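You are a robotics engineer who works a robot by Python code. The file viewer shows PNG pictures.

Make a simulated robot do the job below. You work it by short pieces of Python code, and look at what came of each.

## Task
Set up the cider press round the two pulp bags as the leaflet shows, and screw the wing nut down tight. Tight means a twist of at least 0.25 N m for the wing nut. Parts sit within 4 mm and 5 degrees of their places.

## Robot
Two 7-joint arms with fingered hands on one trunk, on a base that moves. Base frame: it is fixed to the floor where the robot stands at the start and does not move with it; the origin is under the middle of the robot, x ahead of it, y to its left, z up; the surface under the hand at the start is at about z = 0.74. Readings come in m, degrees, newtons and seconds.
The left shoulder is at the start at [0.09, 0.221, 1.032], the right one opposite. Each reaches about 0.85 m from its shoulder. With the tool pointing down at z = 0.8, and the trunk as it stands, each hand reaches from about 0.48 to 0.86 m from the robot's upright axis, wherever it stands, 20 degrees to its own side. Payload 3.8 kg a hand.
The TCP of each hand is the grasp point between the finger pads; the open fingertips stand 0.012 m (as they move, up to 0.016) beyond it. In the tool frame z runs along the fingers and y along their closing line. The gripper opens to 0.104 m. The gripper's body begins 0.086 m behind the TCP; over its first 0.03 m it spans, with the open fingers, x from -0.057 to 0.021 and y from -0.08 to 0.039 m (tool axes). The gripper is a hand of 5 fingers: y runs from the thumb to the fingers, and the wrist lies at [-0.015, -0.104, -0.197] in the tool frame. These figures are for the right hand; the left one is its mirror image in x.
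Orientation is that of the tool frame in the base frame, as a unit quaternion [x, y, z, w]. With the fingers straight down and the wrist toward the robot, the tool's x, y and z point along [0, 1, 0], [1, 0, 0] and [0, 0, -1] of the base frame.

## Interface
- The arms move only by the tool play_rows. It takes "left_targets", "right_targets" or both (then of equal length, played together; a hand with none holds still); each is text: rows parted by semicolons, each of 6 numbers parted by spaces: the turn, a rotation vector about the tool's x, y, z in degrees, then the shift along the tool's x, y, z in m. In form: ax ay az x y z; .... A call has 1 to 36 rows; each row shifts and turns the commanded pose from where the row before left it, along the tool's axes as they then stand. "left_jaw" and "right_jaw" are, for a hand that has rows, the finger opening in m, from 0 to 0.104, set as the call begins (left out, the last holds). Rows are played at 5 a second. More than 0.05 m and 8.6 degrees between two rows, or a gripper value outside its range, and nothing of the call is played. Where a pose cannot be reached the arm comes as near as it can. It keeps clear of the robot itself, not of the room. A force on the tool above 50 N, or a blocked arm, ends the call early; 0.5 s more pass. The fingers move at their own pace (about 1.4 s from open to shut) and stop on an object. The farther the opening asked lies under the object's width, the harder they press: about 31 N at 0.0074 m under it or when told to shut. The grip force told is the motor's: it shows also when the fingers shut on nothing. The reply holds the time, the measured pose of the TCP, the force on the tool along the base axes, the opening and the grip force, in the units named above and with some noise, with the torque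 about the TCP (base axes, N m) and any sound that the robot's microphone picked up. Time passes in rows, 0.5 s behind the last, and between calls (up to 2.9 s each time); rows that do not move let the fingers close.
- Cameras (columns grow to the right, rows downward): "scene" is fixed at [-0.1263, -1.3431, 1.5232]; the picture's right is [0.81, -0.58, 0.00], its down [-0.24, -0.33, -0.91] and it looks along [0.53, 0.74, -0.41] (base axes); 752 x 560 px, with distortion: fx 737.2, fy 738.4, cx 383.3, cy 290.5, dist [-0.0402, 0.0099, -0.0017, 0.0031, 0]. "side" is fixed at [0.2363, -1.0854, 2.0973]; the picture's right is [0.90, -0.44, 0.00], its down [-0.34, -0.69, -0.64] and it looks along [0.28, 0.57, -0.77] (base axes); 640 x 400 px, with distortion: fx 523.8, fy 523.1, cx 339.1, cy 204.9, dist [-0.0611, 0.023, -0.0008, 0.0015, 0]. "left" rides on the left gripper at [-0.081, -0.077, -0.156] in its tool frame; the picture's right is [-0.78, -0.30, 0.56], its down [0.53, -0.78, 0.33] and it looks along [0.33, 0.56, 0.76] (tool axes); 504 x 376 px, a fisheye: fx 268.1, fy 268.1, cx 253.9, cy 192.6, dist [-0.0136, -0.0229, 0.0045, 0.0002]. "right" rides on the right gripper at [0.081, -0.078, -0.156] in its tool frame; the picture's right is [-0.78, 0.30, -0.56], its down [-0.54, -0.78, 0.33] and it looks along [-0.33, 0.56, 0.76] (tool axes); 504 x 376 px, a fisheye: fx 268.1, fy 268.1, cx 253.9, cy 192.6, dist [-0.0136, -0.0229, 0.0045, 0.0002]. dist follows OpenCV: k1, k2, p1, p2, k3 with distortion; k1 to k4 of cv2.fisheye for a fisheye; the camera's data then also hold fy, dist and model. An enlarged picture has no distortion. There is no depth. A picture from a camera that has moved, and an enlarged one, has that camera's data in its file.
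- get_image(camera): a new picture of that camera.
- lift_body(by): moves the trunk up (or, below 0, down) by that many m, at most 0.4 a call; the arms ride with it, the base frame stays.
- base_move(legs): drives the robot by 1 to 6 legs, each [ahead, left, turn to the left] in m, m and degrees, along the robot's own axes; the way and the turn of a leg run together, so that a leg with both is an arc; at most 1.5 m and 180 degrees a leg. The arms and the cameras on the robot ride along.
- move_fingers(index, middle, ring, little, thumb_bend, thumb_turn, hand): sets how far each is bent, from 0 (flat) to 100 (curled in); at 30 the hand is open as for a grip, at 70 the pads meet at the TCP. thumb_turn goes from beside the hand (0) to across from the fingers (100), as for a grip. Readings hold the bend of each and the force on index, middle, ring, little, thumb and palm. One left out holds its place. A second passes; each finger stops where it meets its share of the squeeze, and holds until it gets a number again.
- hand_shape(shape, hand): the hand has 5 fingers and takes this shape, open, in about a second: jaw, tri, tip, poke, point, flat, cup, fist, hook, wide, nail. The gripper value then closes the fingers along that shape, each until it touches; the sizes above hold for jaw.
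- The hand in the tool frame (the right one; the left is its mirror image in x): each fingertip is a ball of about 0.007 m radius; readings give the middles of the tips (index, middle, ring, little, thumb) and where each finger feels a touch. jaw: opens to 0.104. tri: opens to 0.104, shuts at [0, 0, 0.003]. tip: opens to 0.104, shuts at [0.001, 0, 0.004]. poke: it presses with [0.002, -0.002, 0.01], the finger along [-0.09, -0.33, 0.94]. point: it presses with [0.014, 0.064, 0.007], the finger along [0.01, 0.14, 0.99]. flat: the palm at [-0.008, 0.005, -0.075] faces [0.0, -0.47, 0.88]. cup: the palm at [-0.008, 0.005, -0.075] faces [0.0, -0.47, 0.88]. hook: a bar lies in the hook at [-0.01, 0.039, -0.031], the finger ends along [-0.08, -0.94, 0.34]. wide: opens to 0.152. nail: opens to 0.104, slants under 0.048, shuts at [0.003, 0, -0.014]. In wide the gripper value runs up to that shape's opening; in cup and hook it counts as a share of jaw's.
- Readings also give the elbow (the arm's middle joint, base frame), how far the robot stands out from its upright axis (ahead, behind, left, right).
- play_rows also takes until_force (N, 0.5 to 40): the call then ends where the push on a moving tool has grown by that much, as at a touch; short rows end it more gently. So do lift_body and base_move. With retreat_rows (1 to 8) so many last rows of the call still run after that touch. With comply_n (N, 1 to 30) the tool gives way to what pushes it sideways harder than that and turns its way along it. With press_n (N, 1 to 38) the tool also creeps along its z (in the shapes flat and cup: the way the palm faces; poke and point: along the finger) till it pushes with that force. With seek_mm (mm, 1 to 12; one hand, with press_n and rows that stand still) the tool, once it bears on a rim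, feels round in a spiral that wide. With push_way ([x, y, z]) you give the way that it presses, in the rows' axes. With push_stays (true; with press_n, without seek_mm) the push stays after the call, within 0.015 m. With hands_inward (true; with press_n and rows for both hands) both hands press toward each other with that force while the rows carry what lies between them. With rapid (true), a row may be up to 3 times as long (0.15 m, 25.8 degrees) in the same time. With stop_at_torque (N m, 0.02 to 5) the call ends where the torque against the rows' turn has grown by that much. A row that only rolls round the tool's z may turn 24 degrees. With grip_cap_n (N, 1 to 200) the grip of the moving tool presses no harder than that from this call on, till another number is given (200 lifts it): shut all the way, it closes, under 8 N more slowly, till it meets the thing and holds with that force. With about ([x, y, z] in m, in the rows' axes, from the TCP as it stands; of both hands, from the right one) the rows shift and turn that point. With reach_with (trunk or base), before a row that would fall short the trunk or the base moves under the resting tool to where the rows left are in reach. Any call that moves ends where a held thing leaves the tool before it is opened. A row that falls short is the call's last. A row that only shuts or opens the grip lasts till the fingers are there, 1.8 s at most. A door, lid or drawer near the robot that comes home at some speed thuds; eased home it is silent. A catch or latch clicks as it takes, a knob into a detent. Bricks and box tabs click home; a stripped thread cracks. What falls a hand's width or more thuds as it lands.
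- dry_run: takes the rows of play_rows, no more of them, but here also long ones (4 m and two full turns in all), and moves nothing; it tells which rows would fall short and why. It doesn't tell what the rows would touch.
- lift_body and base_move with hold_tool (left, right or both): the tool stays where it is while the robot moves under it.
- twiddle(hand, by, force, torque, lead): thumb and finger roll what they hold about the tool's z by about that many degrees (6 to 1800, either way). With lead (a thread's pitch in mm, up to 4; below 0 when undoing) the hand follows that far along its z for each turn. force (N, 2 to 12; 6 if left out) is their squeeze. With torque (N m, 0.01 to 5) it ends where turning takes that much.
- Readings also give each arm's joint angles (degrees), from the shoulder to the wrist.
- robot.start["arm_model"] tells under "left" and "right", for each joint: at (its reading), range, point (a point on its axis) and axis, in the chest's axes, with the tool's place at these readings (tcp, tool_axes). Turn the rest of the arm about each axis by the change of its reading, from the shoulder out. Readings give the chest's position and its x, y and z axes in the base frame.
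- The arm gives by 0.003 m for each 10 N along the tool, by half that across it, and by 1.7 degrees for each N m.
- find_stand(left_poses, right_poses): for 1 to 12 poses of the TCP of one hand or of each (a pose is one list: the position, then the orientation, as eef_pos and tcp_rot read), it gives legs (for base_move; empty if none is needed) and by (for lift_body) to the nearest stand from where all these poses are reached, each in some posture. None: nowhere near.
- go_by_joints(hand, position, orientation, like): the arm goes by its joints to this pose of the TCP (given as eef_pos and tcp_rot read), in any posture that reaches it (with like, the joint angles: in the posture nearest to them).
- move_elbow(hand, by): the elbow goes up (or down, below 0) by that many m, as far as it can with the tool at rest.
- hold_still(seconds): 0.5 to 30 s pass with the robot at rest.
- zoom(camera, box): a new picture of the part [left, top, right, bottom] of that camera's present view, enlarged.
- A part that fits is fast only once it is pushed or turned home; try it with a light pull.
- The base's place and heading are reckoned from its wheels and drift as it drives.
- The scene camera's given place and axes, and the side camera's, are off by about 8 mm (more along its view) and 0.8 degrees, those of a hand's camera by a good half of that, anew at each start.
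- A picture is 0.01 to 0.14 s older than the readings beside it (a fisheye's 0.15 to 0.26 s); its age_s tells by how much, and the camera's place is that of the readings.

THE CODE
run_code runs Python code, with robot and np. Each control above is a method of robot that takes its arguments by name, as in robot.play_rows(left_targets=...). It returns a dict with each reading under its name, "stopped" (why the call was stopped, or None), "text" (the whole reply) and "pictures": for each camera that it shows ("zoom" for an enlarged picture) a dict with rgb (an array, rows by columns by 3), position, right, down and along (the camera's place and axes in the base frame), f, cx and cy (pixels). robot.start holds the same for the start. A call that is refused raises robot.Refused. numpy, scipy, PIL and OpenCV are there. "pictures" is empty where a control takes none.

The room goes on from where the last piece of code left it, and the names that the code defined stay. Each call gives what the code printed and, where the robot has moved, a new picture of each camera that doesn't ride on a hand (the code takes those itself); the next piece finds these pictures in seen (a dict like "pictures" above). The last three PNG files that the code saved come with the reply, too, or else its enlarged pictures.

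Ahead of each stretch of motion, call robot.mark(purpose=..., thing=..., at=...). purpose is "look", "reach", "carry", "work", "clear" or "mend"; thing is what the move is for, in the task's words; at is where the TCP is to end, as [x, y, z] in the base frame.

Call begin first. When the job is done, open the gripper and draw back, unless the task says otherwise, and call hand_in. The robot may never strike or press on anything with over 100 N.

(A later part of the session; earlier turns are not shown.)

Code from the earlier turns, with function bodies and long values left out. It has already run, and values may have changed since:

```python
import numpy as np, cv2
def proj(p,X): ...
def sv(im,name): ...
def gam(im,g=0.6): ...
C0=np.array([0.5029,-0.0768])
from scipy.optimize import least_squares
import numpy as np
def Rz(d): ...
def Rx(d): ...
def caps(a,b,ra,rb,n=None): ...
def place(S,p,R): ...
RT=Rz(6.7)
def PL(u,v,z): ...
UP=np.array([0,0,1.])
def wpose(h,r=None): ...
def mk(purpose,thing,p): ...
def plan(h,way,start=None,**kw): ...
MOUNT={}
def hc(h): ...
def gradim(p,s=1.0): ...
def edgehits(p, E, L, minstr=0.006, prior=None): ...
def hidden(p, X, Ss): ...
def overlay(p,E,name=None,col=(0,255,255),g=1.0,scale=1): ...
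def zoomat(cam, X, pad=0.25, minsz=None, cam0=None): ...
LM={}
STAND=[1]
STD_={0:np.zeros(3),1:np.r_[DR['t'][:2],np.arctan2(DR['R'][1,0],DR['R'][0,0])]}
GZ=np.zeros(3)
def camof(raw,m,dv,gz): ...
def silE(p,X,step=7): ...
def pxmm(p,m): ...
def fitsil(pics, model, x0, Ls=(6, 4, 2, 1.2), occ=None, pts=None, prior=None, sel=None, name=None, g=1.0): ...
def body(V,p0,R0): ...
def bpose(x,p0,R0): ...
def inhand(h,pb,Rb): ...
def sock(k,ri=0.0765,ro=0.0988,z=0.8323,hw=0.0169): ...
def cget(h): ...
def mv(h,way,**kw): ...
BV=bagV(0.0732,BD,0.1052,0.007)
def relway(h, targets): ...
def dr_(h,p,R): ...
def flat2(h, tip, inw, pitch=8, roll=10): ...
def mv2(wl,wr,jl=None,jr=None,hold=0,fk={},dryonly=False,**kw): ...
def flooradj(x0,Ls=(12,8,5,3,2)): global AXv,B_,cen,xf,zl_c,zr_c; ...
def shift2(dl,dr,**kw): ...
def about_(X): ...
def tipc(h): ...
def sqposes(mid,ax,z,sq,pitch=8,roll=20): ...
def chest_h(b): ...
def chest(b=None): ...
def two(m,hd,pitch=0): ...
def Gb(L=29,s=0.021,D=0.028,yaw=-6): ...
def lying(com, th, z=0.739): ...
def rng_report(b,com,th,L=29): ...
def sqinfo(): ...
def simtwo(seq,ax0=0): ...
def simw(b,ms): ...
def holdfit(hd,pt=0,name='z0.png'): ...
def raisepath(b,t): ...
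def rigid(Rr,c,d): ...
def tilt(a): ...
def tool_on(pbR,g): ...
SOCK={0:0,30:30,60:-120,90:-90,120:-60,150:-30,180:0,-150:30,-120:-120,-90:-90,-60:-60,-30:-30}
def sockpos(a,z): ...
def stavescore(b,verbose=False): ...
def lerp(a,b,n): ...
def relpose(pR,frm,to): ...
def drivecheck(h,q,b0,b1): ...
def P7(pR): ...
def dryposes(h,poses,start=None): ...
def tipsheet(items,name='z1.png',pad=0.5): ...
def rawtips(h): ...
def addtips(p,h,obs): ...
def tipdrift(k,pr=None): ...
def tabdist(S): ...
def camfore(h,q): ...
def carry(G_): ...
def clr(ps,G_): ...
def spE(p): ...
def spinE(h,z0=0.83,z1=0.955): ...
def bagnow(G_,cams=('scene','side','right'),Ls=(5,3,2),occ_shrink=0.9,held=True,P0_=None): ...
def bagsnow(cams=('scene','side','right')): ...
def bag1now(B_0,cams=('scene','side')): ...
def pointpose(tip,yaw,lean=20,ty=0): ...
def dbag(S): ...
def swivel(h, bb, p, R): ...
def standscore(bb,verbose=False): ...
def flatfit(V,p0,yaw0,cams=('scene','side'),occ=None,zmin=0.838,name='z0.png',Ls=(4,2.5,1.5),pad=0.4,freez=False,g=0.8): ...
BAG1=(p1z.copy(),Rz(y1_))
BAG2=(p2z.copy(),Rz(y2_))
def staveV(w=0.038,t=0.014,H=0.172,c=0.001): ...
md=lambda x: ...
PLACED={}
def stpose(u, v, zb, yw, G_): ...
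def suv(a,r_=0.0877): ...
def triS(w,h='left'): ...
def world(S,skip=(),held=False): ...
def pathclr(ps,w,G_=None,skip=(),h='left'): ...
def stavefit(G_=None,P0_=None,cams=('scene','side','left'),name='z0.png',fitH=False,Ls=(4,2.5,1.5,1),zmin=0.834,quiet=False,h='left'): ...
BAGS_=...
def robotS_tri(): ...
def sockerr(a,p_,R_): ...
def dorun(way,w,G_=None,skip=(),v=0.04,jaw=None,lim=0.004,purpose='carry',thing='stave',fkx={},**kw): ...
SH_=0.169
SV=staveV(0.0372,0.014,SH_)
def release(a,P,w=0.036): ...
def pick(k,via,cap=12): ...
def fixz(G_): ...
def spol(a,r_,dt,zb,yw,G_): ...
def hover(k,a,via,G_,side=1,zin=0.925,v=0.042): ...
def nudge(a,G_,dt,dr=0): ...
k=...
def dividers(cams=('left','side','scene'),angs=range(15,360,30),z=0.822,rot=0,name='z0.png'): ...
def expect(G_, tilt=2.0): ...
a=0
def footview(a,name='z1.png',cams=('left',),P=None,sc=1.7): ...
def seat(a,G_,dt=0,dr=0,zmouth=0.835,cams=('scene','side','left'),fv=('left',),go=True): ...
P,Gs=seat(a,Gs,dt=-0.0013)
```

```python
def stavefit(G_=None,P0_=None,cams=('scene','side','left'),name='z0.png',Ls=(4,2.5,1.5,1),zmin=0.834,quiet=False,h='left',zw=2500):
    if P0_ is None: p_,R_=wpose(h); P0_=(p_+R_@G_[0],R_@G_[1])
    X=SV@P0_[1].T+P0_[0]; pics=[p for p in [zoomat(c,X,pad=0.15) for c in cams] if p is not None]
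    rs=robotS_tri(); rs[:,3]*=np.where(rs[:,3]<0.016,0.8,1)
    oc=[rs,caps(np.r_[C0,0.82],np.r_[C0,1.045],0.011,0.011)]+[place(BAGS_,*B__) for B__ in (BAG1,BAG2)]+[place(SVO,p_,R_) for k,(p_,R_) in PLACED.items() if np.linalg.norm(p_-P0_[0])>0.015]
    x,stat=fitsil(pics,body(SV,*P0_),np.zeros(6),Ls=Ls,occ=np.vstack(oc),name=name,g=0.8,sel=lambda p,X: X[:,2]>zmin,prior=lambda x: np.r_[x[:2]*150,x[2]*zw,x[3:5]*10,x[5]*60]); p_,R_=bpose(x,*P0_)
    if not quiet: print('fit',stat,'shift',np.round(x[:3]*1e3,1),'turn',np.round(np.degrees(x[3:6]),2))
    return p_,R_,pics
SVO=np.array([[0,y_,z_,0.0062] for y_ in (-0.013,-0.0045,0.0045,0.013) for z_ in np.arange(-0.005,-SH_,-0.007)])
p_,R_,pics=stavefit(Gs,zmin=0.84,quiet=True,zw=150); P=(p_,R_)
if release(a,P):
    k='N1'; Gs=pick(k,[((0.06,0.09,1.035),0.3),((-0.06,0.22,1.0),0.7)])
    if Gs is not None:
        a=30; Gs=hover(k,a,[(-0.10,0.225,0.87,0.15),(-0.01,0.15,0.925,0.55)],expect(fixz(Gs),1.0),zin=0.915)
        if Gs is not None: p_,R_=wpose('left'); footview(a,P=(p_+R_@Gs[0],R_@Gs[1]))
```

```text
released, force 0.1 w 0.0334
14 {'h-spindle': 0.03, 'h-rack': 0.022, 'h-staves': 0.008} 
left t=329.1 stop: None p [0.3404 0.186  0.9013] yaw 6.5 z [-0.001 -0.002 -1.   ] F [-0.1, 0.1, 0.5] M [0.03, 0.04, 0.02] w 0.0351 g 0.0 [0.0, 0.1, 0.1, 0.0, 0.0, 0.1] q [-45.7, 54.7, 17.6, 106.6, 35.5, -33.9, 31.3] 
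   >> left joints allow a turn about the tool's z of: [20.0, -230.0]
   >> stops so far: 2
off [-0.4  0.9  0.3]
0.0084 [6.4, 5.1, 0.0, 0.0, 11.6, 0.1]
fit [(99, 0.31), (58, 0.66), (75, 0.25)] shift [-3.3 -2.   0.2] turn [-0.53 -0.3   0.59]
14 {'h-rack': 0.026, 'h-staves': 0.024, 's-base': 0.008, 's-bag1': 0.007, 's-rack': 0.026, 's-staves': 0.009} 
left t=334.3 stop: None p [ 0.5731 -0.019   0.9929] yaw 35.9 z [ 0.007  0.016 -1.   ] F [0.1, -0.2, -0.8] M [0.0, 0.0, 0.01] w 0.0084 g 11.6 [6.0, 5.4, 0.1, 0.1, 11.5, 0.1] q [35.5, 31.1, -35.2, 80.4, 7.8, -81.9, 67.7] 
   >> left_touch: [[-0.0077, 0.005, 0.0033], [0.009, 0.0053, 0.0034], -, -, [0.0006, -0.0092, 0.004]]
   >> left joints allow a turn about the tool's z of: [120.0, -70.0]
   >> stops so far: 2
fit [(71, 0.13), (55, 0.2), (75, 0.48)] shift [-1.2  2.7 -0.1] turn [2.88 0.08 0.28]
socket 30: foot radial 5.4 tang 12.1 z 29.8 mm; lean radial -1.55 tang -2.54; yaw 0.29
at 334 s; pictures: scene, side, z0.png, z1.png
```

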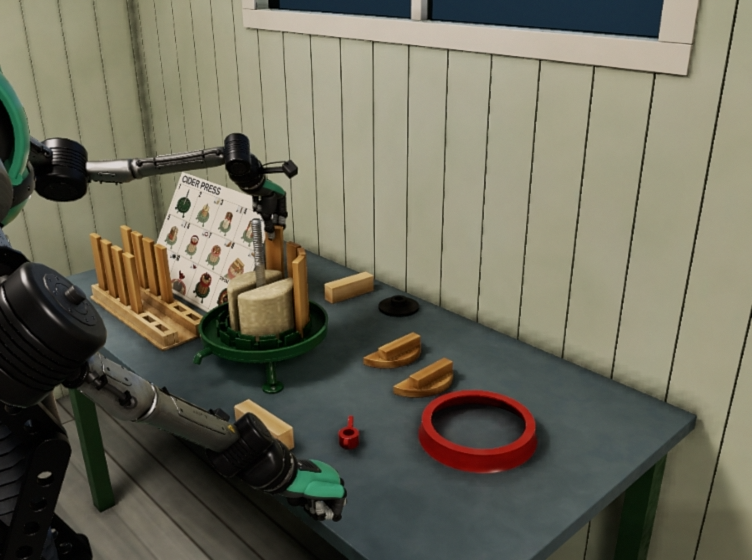

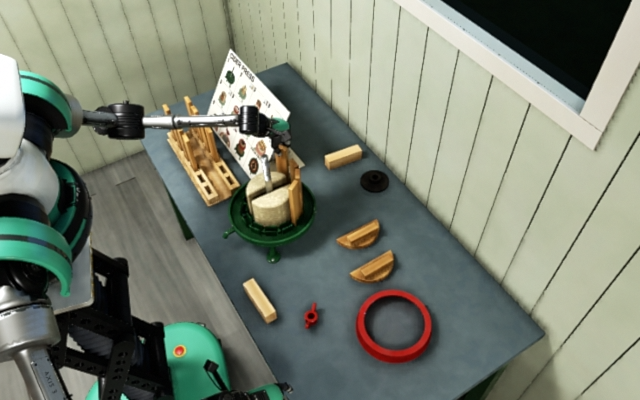

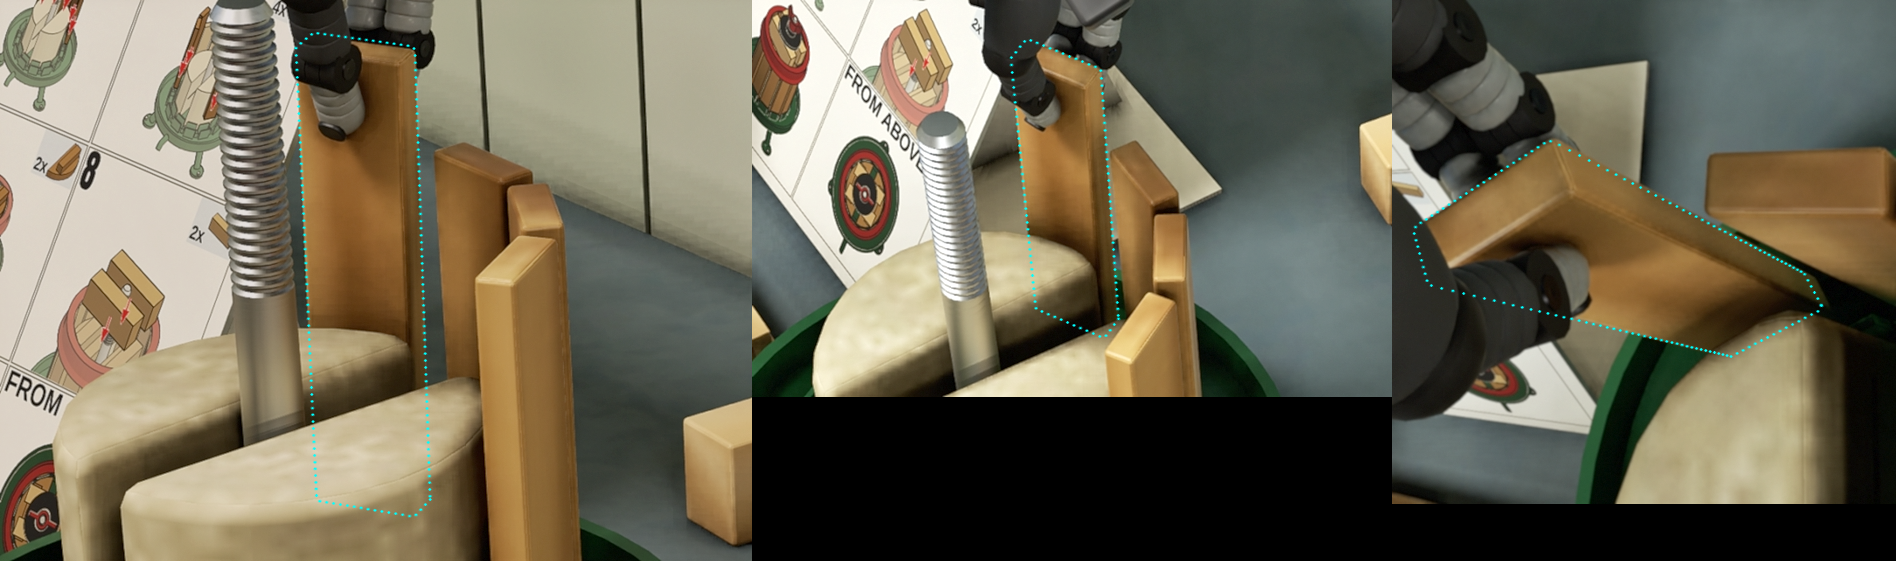

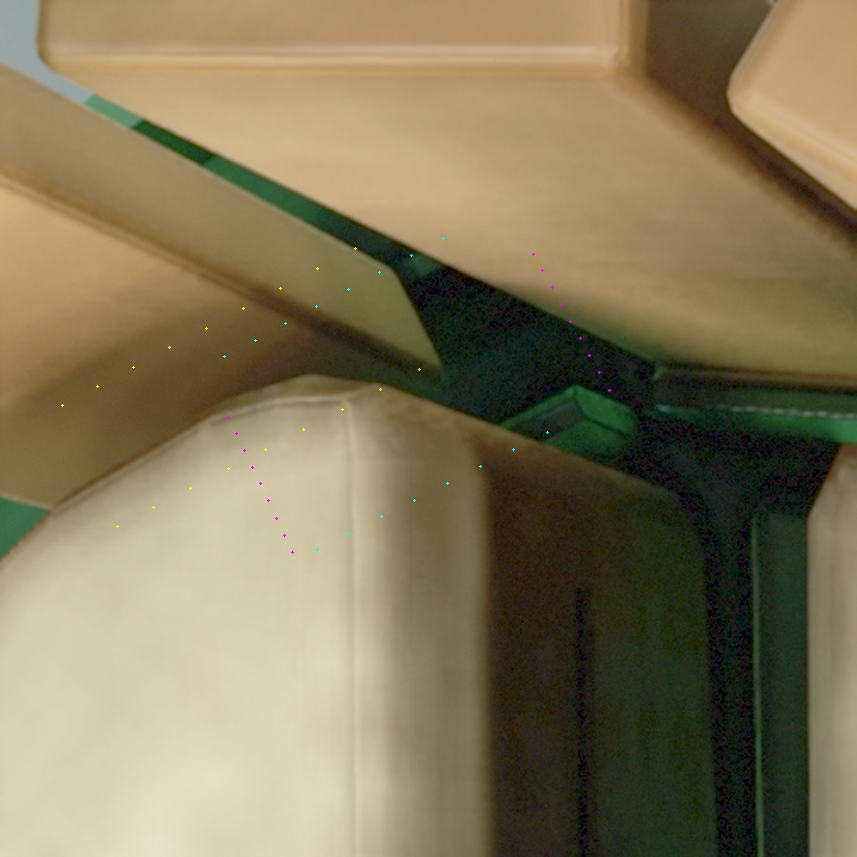

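```python
p_,R_,pics=stavefit(Gs,cams=('scene','side'),zw=600,name='z1.png'); sockerr(a,p_,R_); HELD=(p_,R_)
for aa in (-60,-30,0):
    P=stavefit(P0_=(sockpos(aa,0.979),Rz(6.7+SOCK[aa])),cams=('scene','side'),zmin=0.84,name=None); sockerr(aa,*P[:2]); PLACED[aa]=P[:2]
CAL=[]
def addcal(h,objs,extraE=()):
    cam0=hc(h); rs=robotS_tri(); rs[:,3]*=np.where(rs[:,3]<0.016,0.9,1)
    for V_,P_ in objs:
        X=V_@P_[1].T+P_[0]; p=zoomat(h,X[::max(1,len(X)//200)],pad=0.2,cam0=cam0)
        if p is None: continue
        oc=[rs,caps(np.r_[C0,0.82],np.r_[C0,1.045],0.011,0.011)]+[place(BAGS_,*B__) for B__ in (BAG1,BAG2) if np.linalg.norm(B__[0]-P_[0])>1e-6]+[place(SVO,*Q) for Q in list(PLACED.values())+[HELD] if np.linalg.norm(Q[0]-P_[0])>0.015]
        E=silE(p,X)[0]; E=E[(~hidden(p,E[:,:3],np.vstack(oc)))&(E[:,2]>0.836)]
        if len(E)>8: CAL.append((h,STAND[0],p['raw'],E))
    for E in extraE:
        p=zoomat(h,E[:,:3],pad=0.2,cam0=cam0)
        if p is not None: CAL.append((h,STAND[0],p['raw'],E[~hidden(p,E[:,:3],rs)]))
def calib(h,items,Ls=(4,2.5,1.5,1),pri=(0.006,0.004),name='z0.png'):
    m0=MOUNT[h].copy(); m=m0.copy()
    for L_ in Ls:
        D=[]
        for hh,k_,raw,E in items:
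            gradim(raw); q=camof(raw,m,STD_[k_],GZ); kk=pxmm(q,E[:,:3].mean(0)); i,hit,n=edgehits(q,E,max(2,L_*kk),prior=2*max(2,L_*kk))
            if len(i): D.append((raw,k_,E[i,:3],hit,n,kk))
        f=lambda m_: np.concatenate([((proj(camof(raw,m_,STD_[k_],GZ),X)-hit)*n).sum(1)/kk*min(1,5/np.sqrt(len(X))) for raw,k_,X,hit,n,kk in D]+[(m_-m0)[:3]/pri[0]*0.3,(m_-m0)[3:]/pri[1]*0.3])
        s=least_squares(f,m,loss='soft_l1',f_scale=0.2,x_scale=0.001); m=s.x
    print('rot',np.round(np.degrees(m[:3]),2),'tr',np.round(m[3:]*1e3,1),[(len(X),round(float(np.median(np.abs(((proj(camof(raw,m,STD_[k_],GZ),X)-hit)*n).sum(1)/kk))),2)) for raw,k_,X,hit,n,kk in D])
    ims=[cv2.resize(overlay(camof(raw,m,STD_[k_],GZ),E,g=0.7),(400,400)) for hh,k_,raw,E in items][:10]
    while len(ims)%5: ims.append(np.zeros_like(ims[0]))
    sv(np.vstack([np.hstack(ims[i:i+5]) for i in range(0,len(ims),5)]),name); return m
addcal('left',[(SV,HELD),(SV,PLACED[0]),(SV,PLACED[-30]),(BV,BAG2),(BV,BAG1)],[LM['A'],LM['washer']])
print(np.degrees(MOUNT['left'][:3]),MOUNT['left'][3:]*1e3); m=calib('left',CAL)
```

```text
fit [(70, 0.12), (53, 0.11)] shift [-0.8 -1.3 -0.4] turn [-0.4   0.14  0.06]
socket 30: foot radial 3.0 tang 10.7 z 29.4 mm; lean radial -1.20 tang -2.30; yaw 0.36
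fit [(118, 0.21), (67, 0.33)] shift [ 0.4 -1.4 -0. ] turn [-0.94  0.66 -2.4 ]
socket -60: foot radial 2.4 tang -3.8 z 0.0 mm; lean radial -0.34 tang 1.10; yaw -2.40
fit [(42, 0.13), (46, 0.1)] shift [-0.3 -0.3 -0.1] turn [-0.29  0.1  -0.32]
socket -30: foot radial -0.0 tang -1.3 z -0.1 mm; lean radial -0.03 tang 0.31; yaw -0.32
fit [(45, 0.09), (39, 0.06)] shift [-0.4 -1.7 -0.2] turn [ 0.38 -0.05 -0.2 ]
socket 0: foot radial -0.3 tang -0.5 z -0.1 mm; lean radial -0.09 tang -0.38; yaw -0.20
[ 0.3866  0.3431 -0.0039] [ 2.3171  0.2905 -7.0049]
rot [0.5  0.2  0.08] tr [ 1.4  0.5 -6.5] [(62, 0.43), (84, 0.19), (103, 0.26), (46, 0.22), (99, 0.3), (64, 0.34), (37, 0.25)]
at 334 s; pictures: z1.png, z0.png
```

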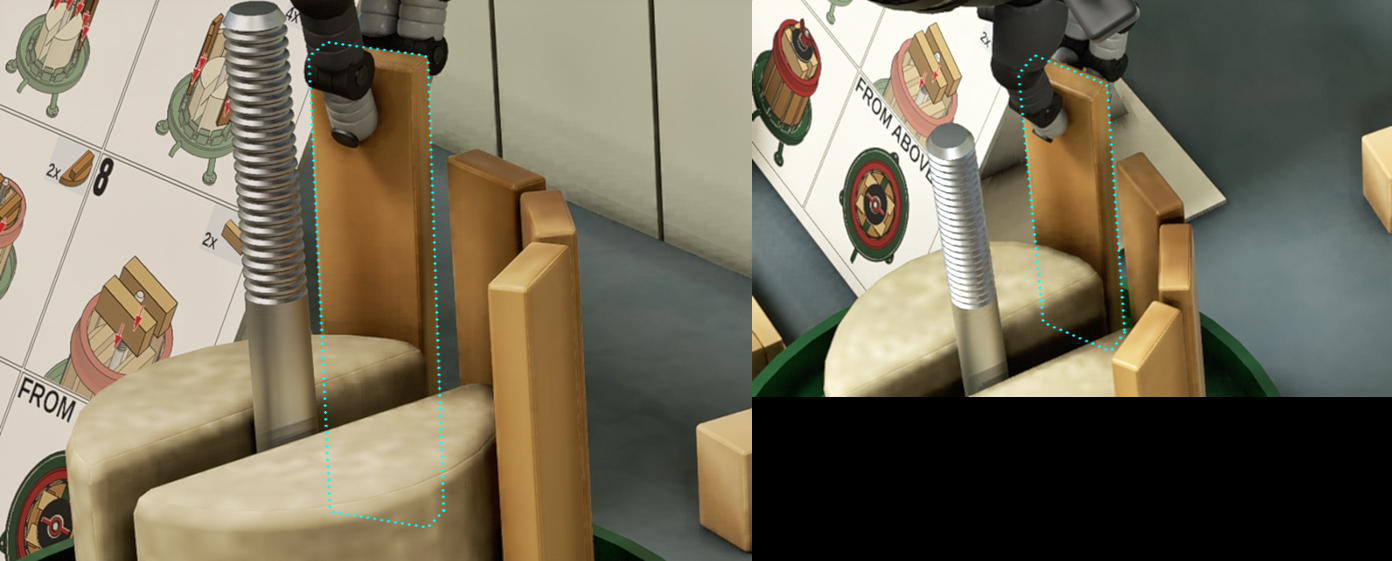

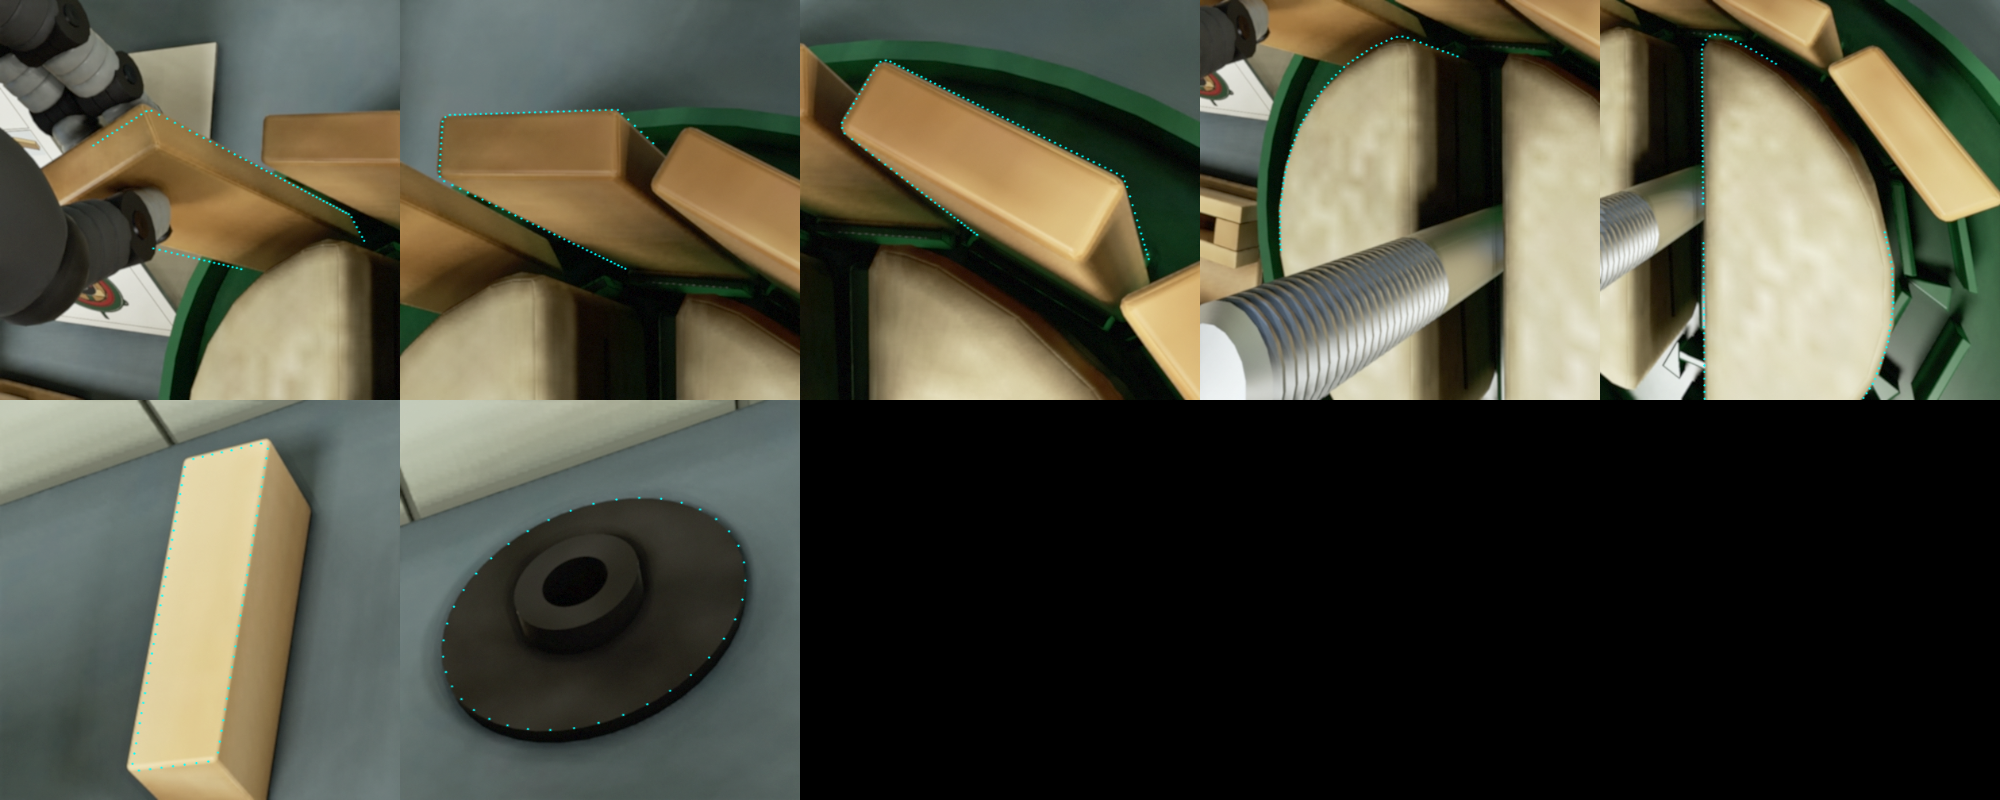

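```python
MOUNT['left']=m; PLACED[-60]=(sockpos(-60,0.979)+Rz(-53.3)@[0,-0.001,0],Rz(6.7-60))
p_,R_,pics=stavefit(P0_=HELD,zw=600); sockerr(a,p_,R_); Gs=inhand('left',p_,R_)
P,Gs=seat(a,Gs,dt=-0.0009)
```

```text
fit [(72, 0.15), (52, 0.27), (82, 0.1)] shift [ 1.4  2.8 -0.9] turn [-0.52  0.25  0.03]
socket 30: foot radial 4.3 tang 11.4 z 28.4 mm; lean radial -0.69 tang -2.03; yaw 0.39
fit [(51, 0.06), (27, 0.31), (49, 0.13)] shift [0.9 0.2 0.1] turn [-1.1   0.71 -0.26]
socket 30: foot radial -2.0 tang -2.3 z 24.0 mm; lean radial 1.33 tang 0.46; yaw -0.29
stopped in row 7 (le [-0.6, 0.2, 1.1] foot z by the arm 0.8211
fit [(40, 0.04), (20, 0.19), (36, 0.28)] shift [-1.1 -1.7  0.1] turn [ 0.46 -0.59 -0.1 ]
socket 30: foot radial 0.2 tang -2.2 z 11.2 mm; lean radial -0.66 tang 0.10; yaw -0.27
at 337 s; pictures: scene, side, z2.png, z1.png, z0.png
```

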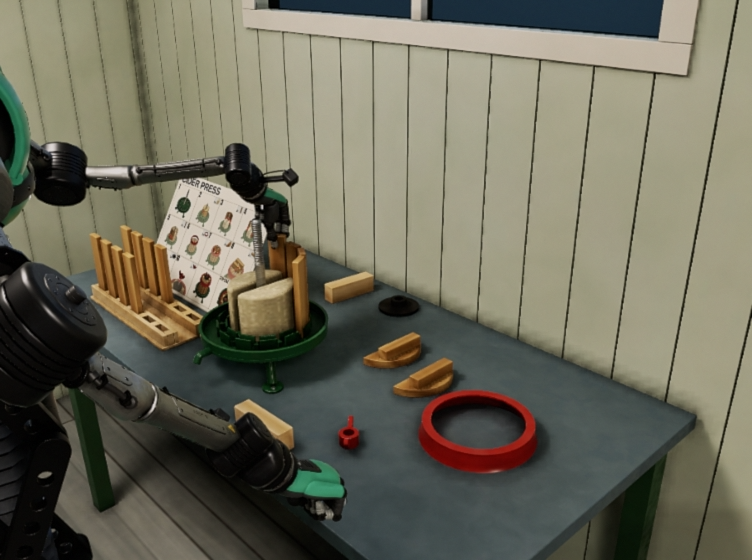

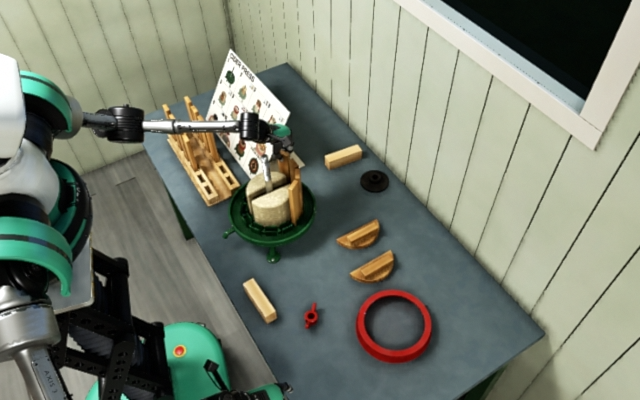

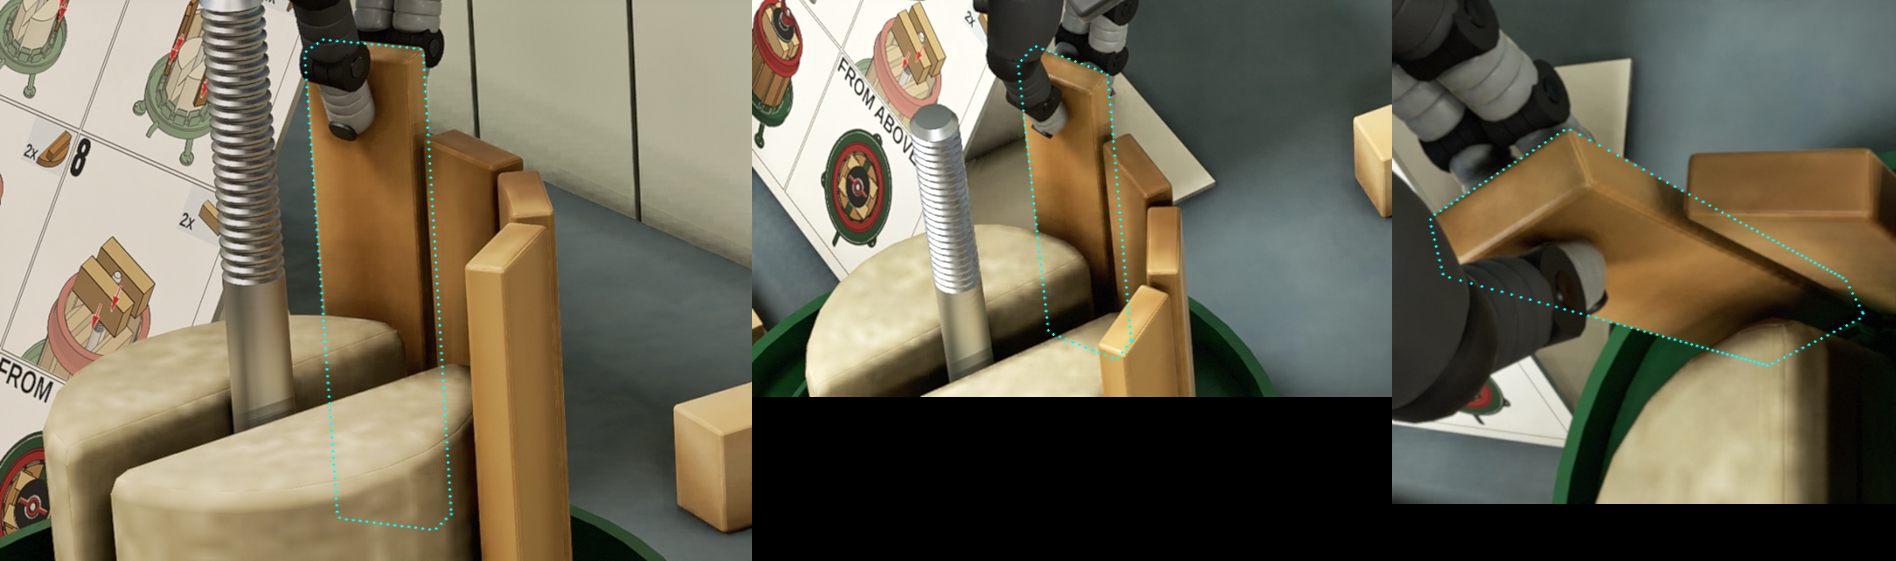

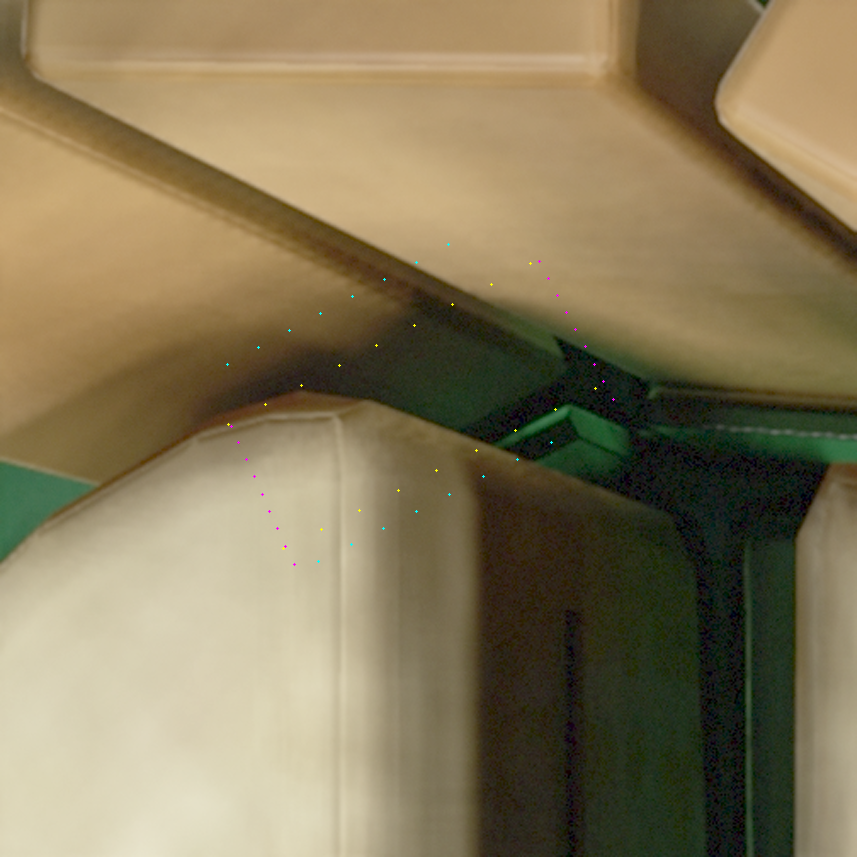

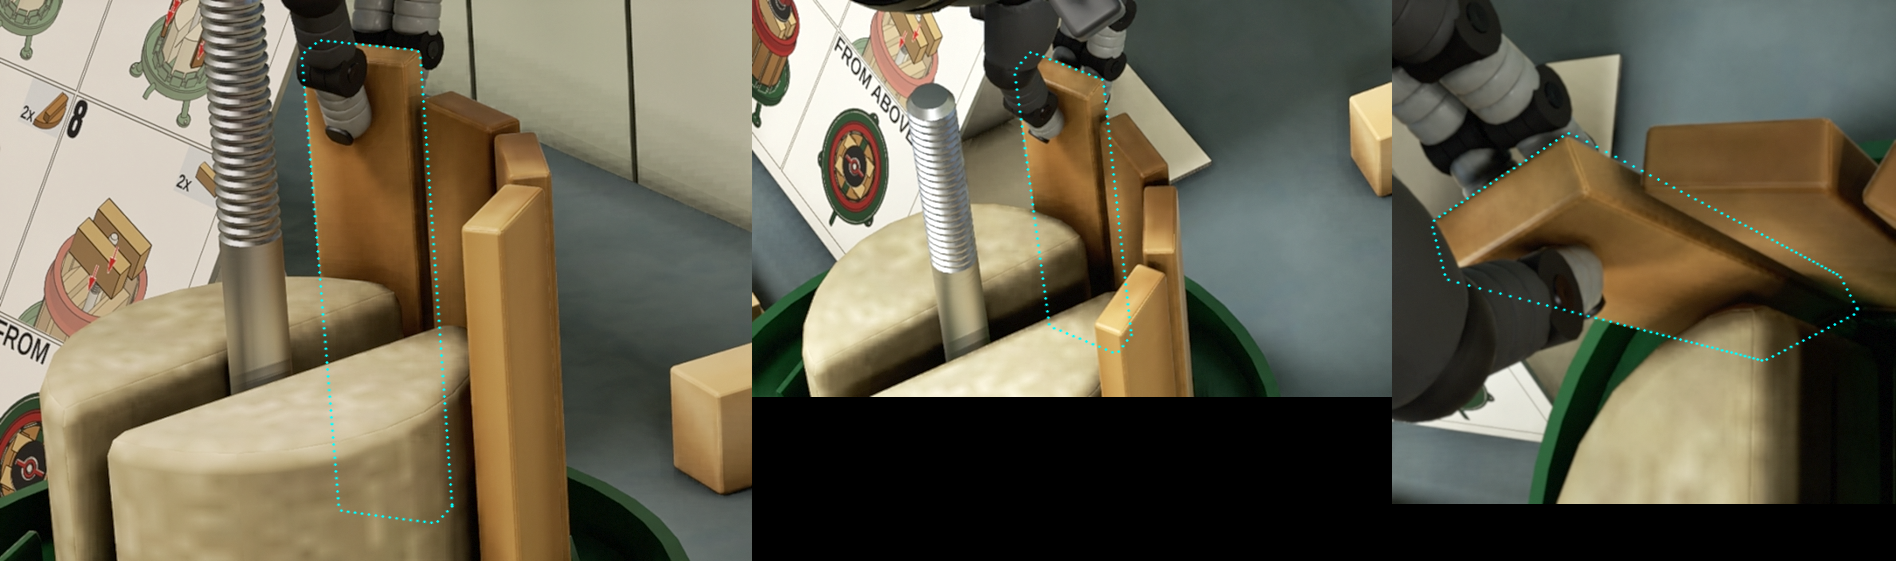

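```python
import inspect, time
p_,R_,pics=stavefit(Gs,zmin=0.84,name='z0.png'); sockerr(a,p_,R_)
footview(a,cams=('left','side','scene'),P=(p_,R_),sc=1.2)
print(wpose('left')[0], cget('left')[0])
r=robot.get_image(camera='left'); sv(r['pictures']['left']['rgb'],'z2.png')
```

```text
fit [(42, 0.04), (19, 0.13), (36, 0.24)] shift [-1.1 -1.7  0.1] turn [ 0.42 -0.6  -0.09]
socket 30: foot radial 0.2 tang -2.3 z 11.2 mm; lean radial -0.64 tang 0.14; yaw -0.26
[ 0.5748 -0.0259  0.9757] [ 0.5747 -0.0255  0.9754]
at 337 s; pictures: scene, side, z0.png, z2.png
```

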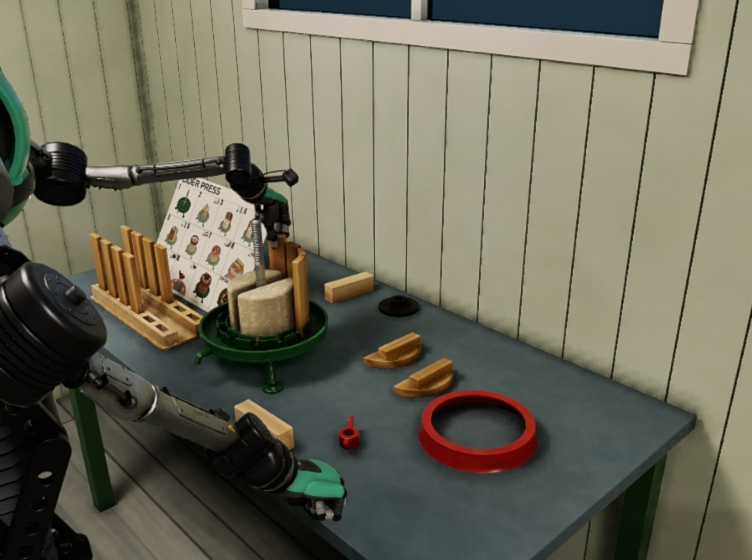

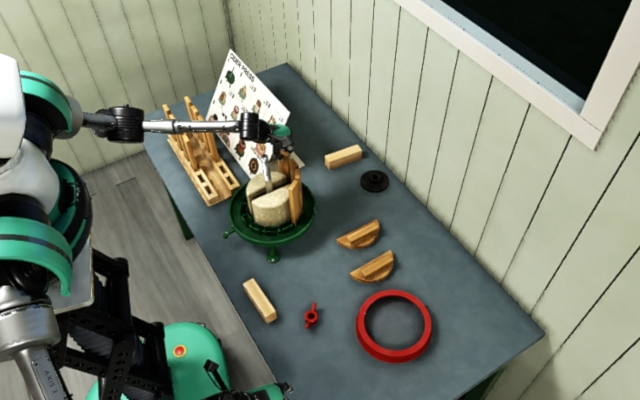

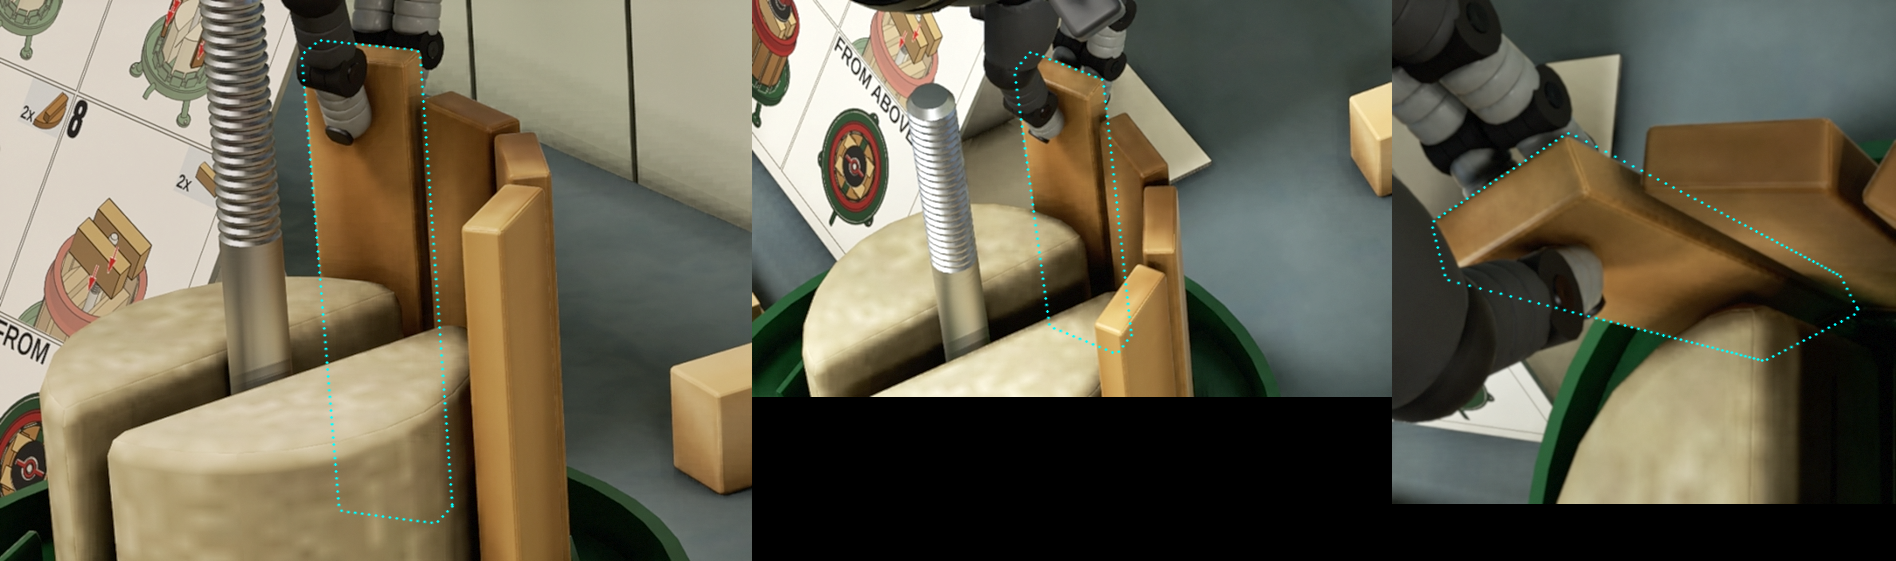

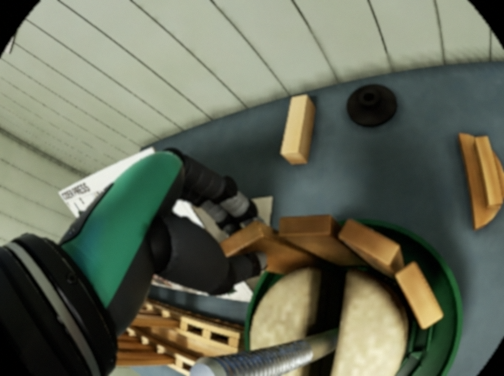

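```python
footview(a,cams=('left',),P=(p_,R_),sc=1.7,name='z1.png')
for k_,P_ in PLACED.items():
    q=stavefit(P0_=P_,zmin=0.84,name='z3.png',quiet=True); sockerr(k_,*q[:2])
footview(a,cams=('left',),P=(p_,R_),sc=1.7,name='z1.png')
r=robot.hold_still(seconds=0.5) if False else None
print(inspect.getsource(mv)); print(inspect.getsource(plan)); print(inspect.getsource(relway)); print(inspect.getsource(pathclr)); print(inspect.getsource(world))
```

```text
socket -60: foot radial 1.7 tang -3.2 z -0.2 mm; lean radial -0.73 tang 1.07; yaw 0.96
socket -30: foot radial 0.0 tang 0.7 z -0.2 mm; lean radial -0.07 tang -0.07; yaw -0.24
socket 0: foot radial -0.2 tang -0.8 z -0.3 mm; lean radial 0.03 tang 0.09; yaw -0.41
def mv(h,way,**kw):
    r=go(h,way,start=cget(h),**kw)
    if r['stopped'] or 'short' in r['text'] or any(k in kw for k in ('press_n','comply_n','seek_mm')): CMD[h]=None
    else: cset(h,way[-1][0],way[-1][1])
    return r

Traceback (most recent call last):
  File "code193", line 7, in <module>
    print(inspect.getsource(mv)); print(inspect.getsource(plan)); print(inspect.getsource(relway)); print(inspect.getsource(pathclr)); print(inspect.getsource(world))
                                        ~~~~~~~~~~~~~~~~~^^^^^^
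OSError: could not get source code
at 337 s; pictures: z3.png, z1.png
```

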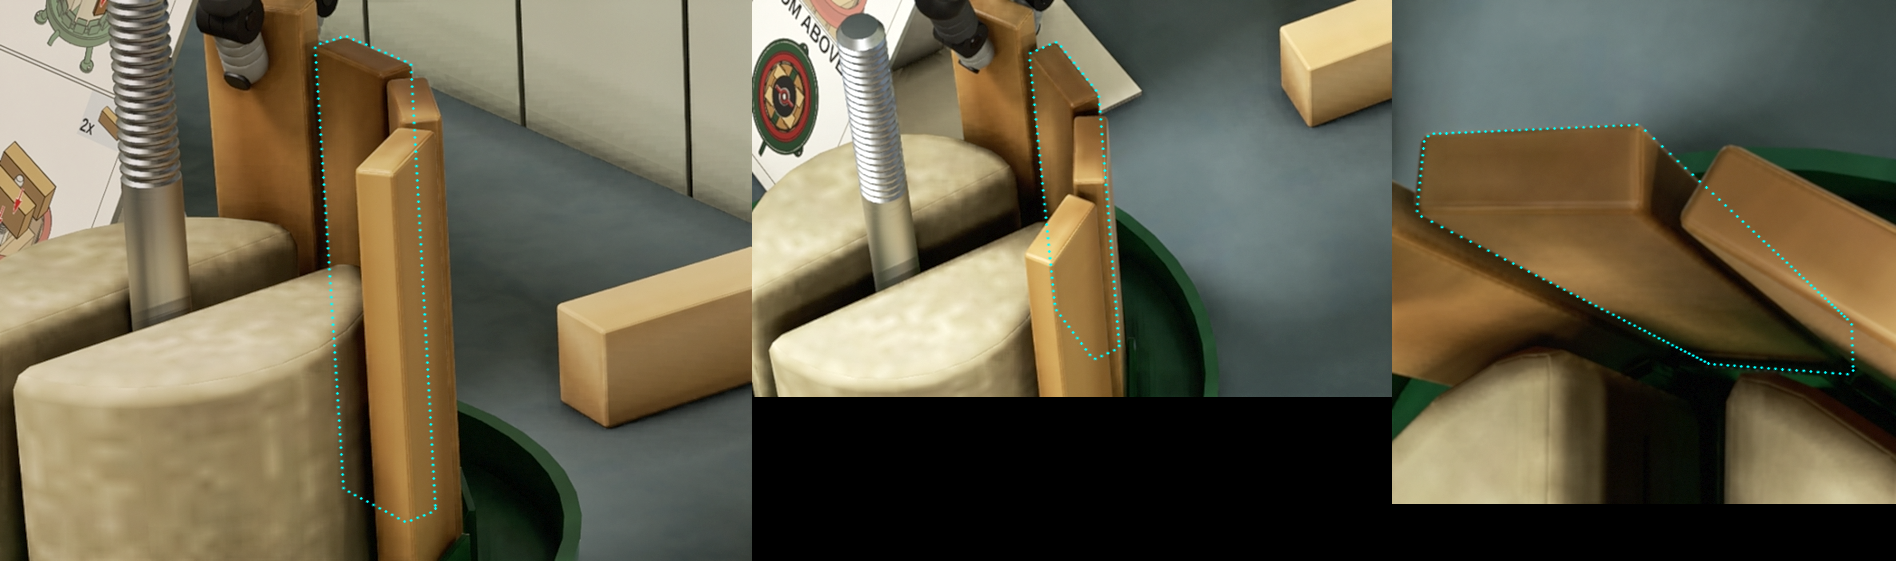

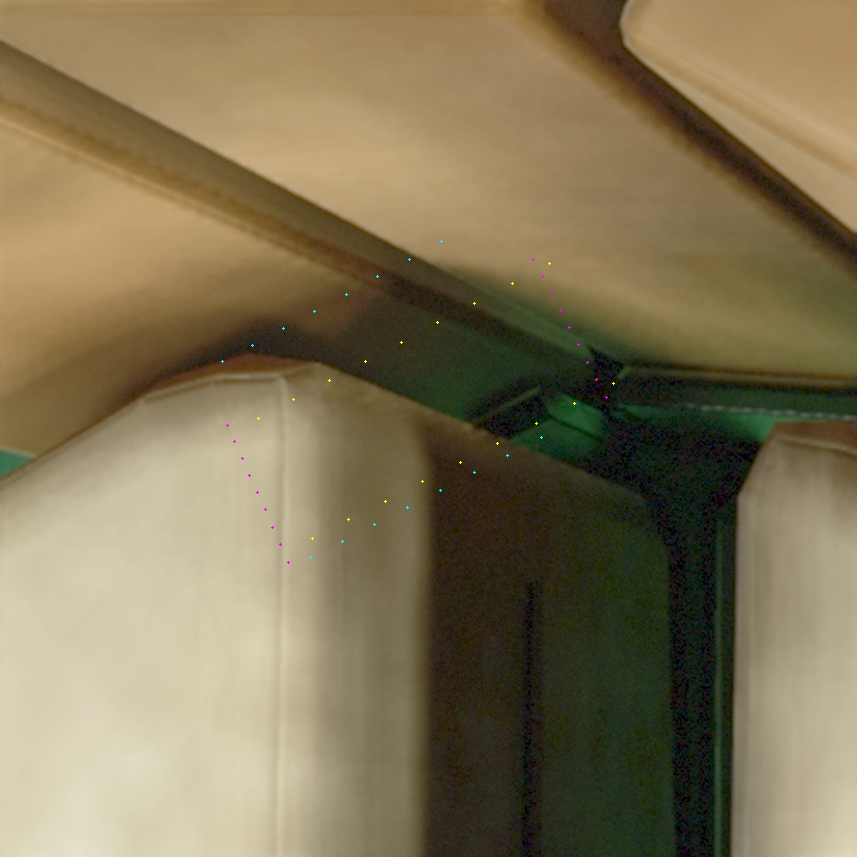

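```python
mk('carry','stave',stpose(*suv(30),0.81,30,Gs)[0] if False else cget('left')[0]-0.011*UP)
P=nudge(a,Gs,0.0018)
print(P)
```

```text
left t=338.8 stop: stopped in row 6 (left hand): the force on the tool changed by as much as was asked; the commanded pose now lies on the row's line, as far along as the tool got p [ 0.5754 -0.0244  0.9752] yaw 35.5 z [ 0.032 -0.001 -0.999] F [-0.1, 0.8, -0.1] M [0.04, 0.02, -0.01] w 0.0084 g 12.1 [6.6, 4.5, 0.0, 0.0, 11.1, 0.0] q [33.8, 30.0, -35.0, 79.3, 6.3, -78.5, 69.3] 
   >> left_touch: [[-0.009, 0.0054, 0.0046], [0.0088, 0.0053, 0.0044], -, -, [-0.0005, -0.0089, 0.0031]]
   >> left joints allow a turn about the tool's z of: [120.0, -70.0]
   >> stops so far: 2
   >> stopped in row 6 (left hand): the force on the tool changed by as much as was asked; the commanded pose now lies on the row's line, as far along as the tool got
foot z by the arm 0.8206
fit [(41, 0.04), (18, 0.22), (33, 0.3)] shift [-1.2  0.3  0.1] turn [-2.46  0.45 -0.04]
socket 30: foot radial -4.7 tang -4.5 z 10.9 mm; lean radial 1.82 tang 1.77; yaw -0.34
None
at 339 s; pictures: scene, side, z0.png
```

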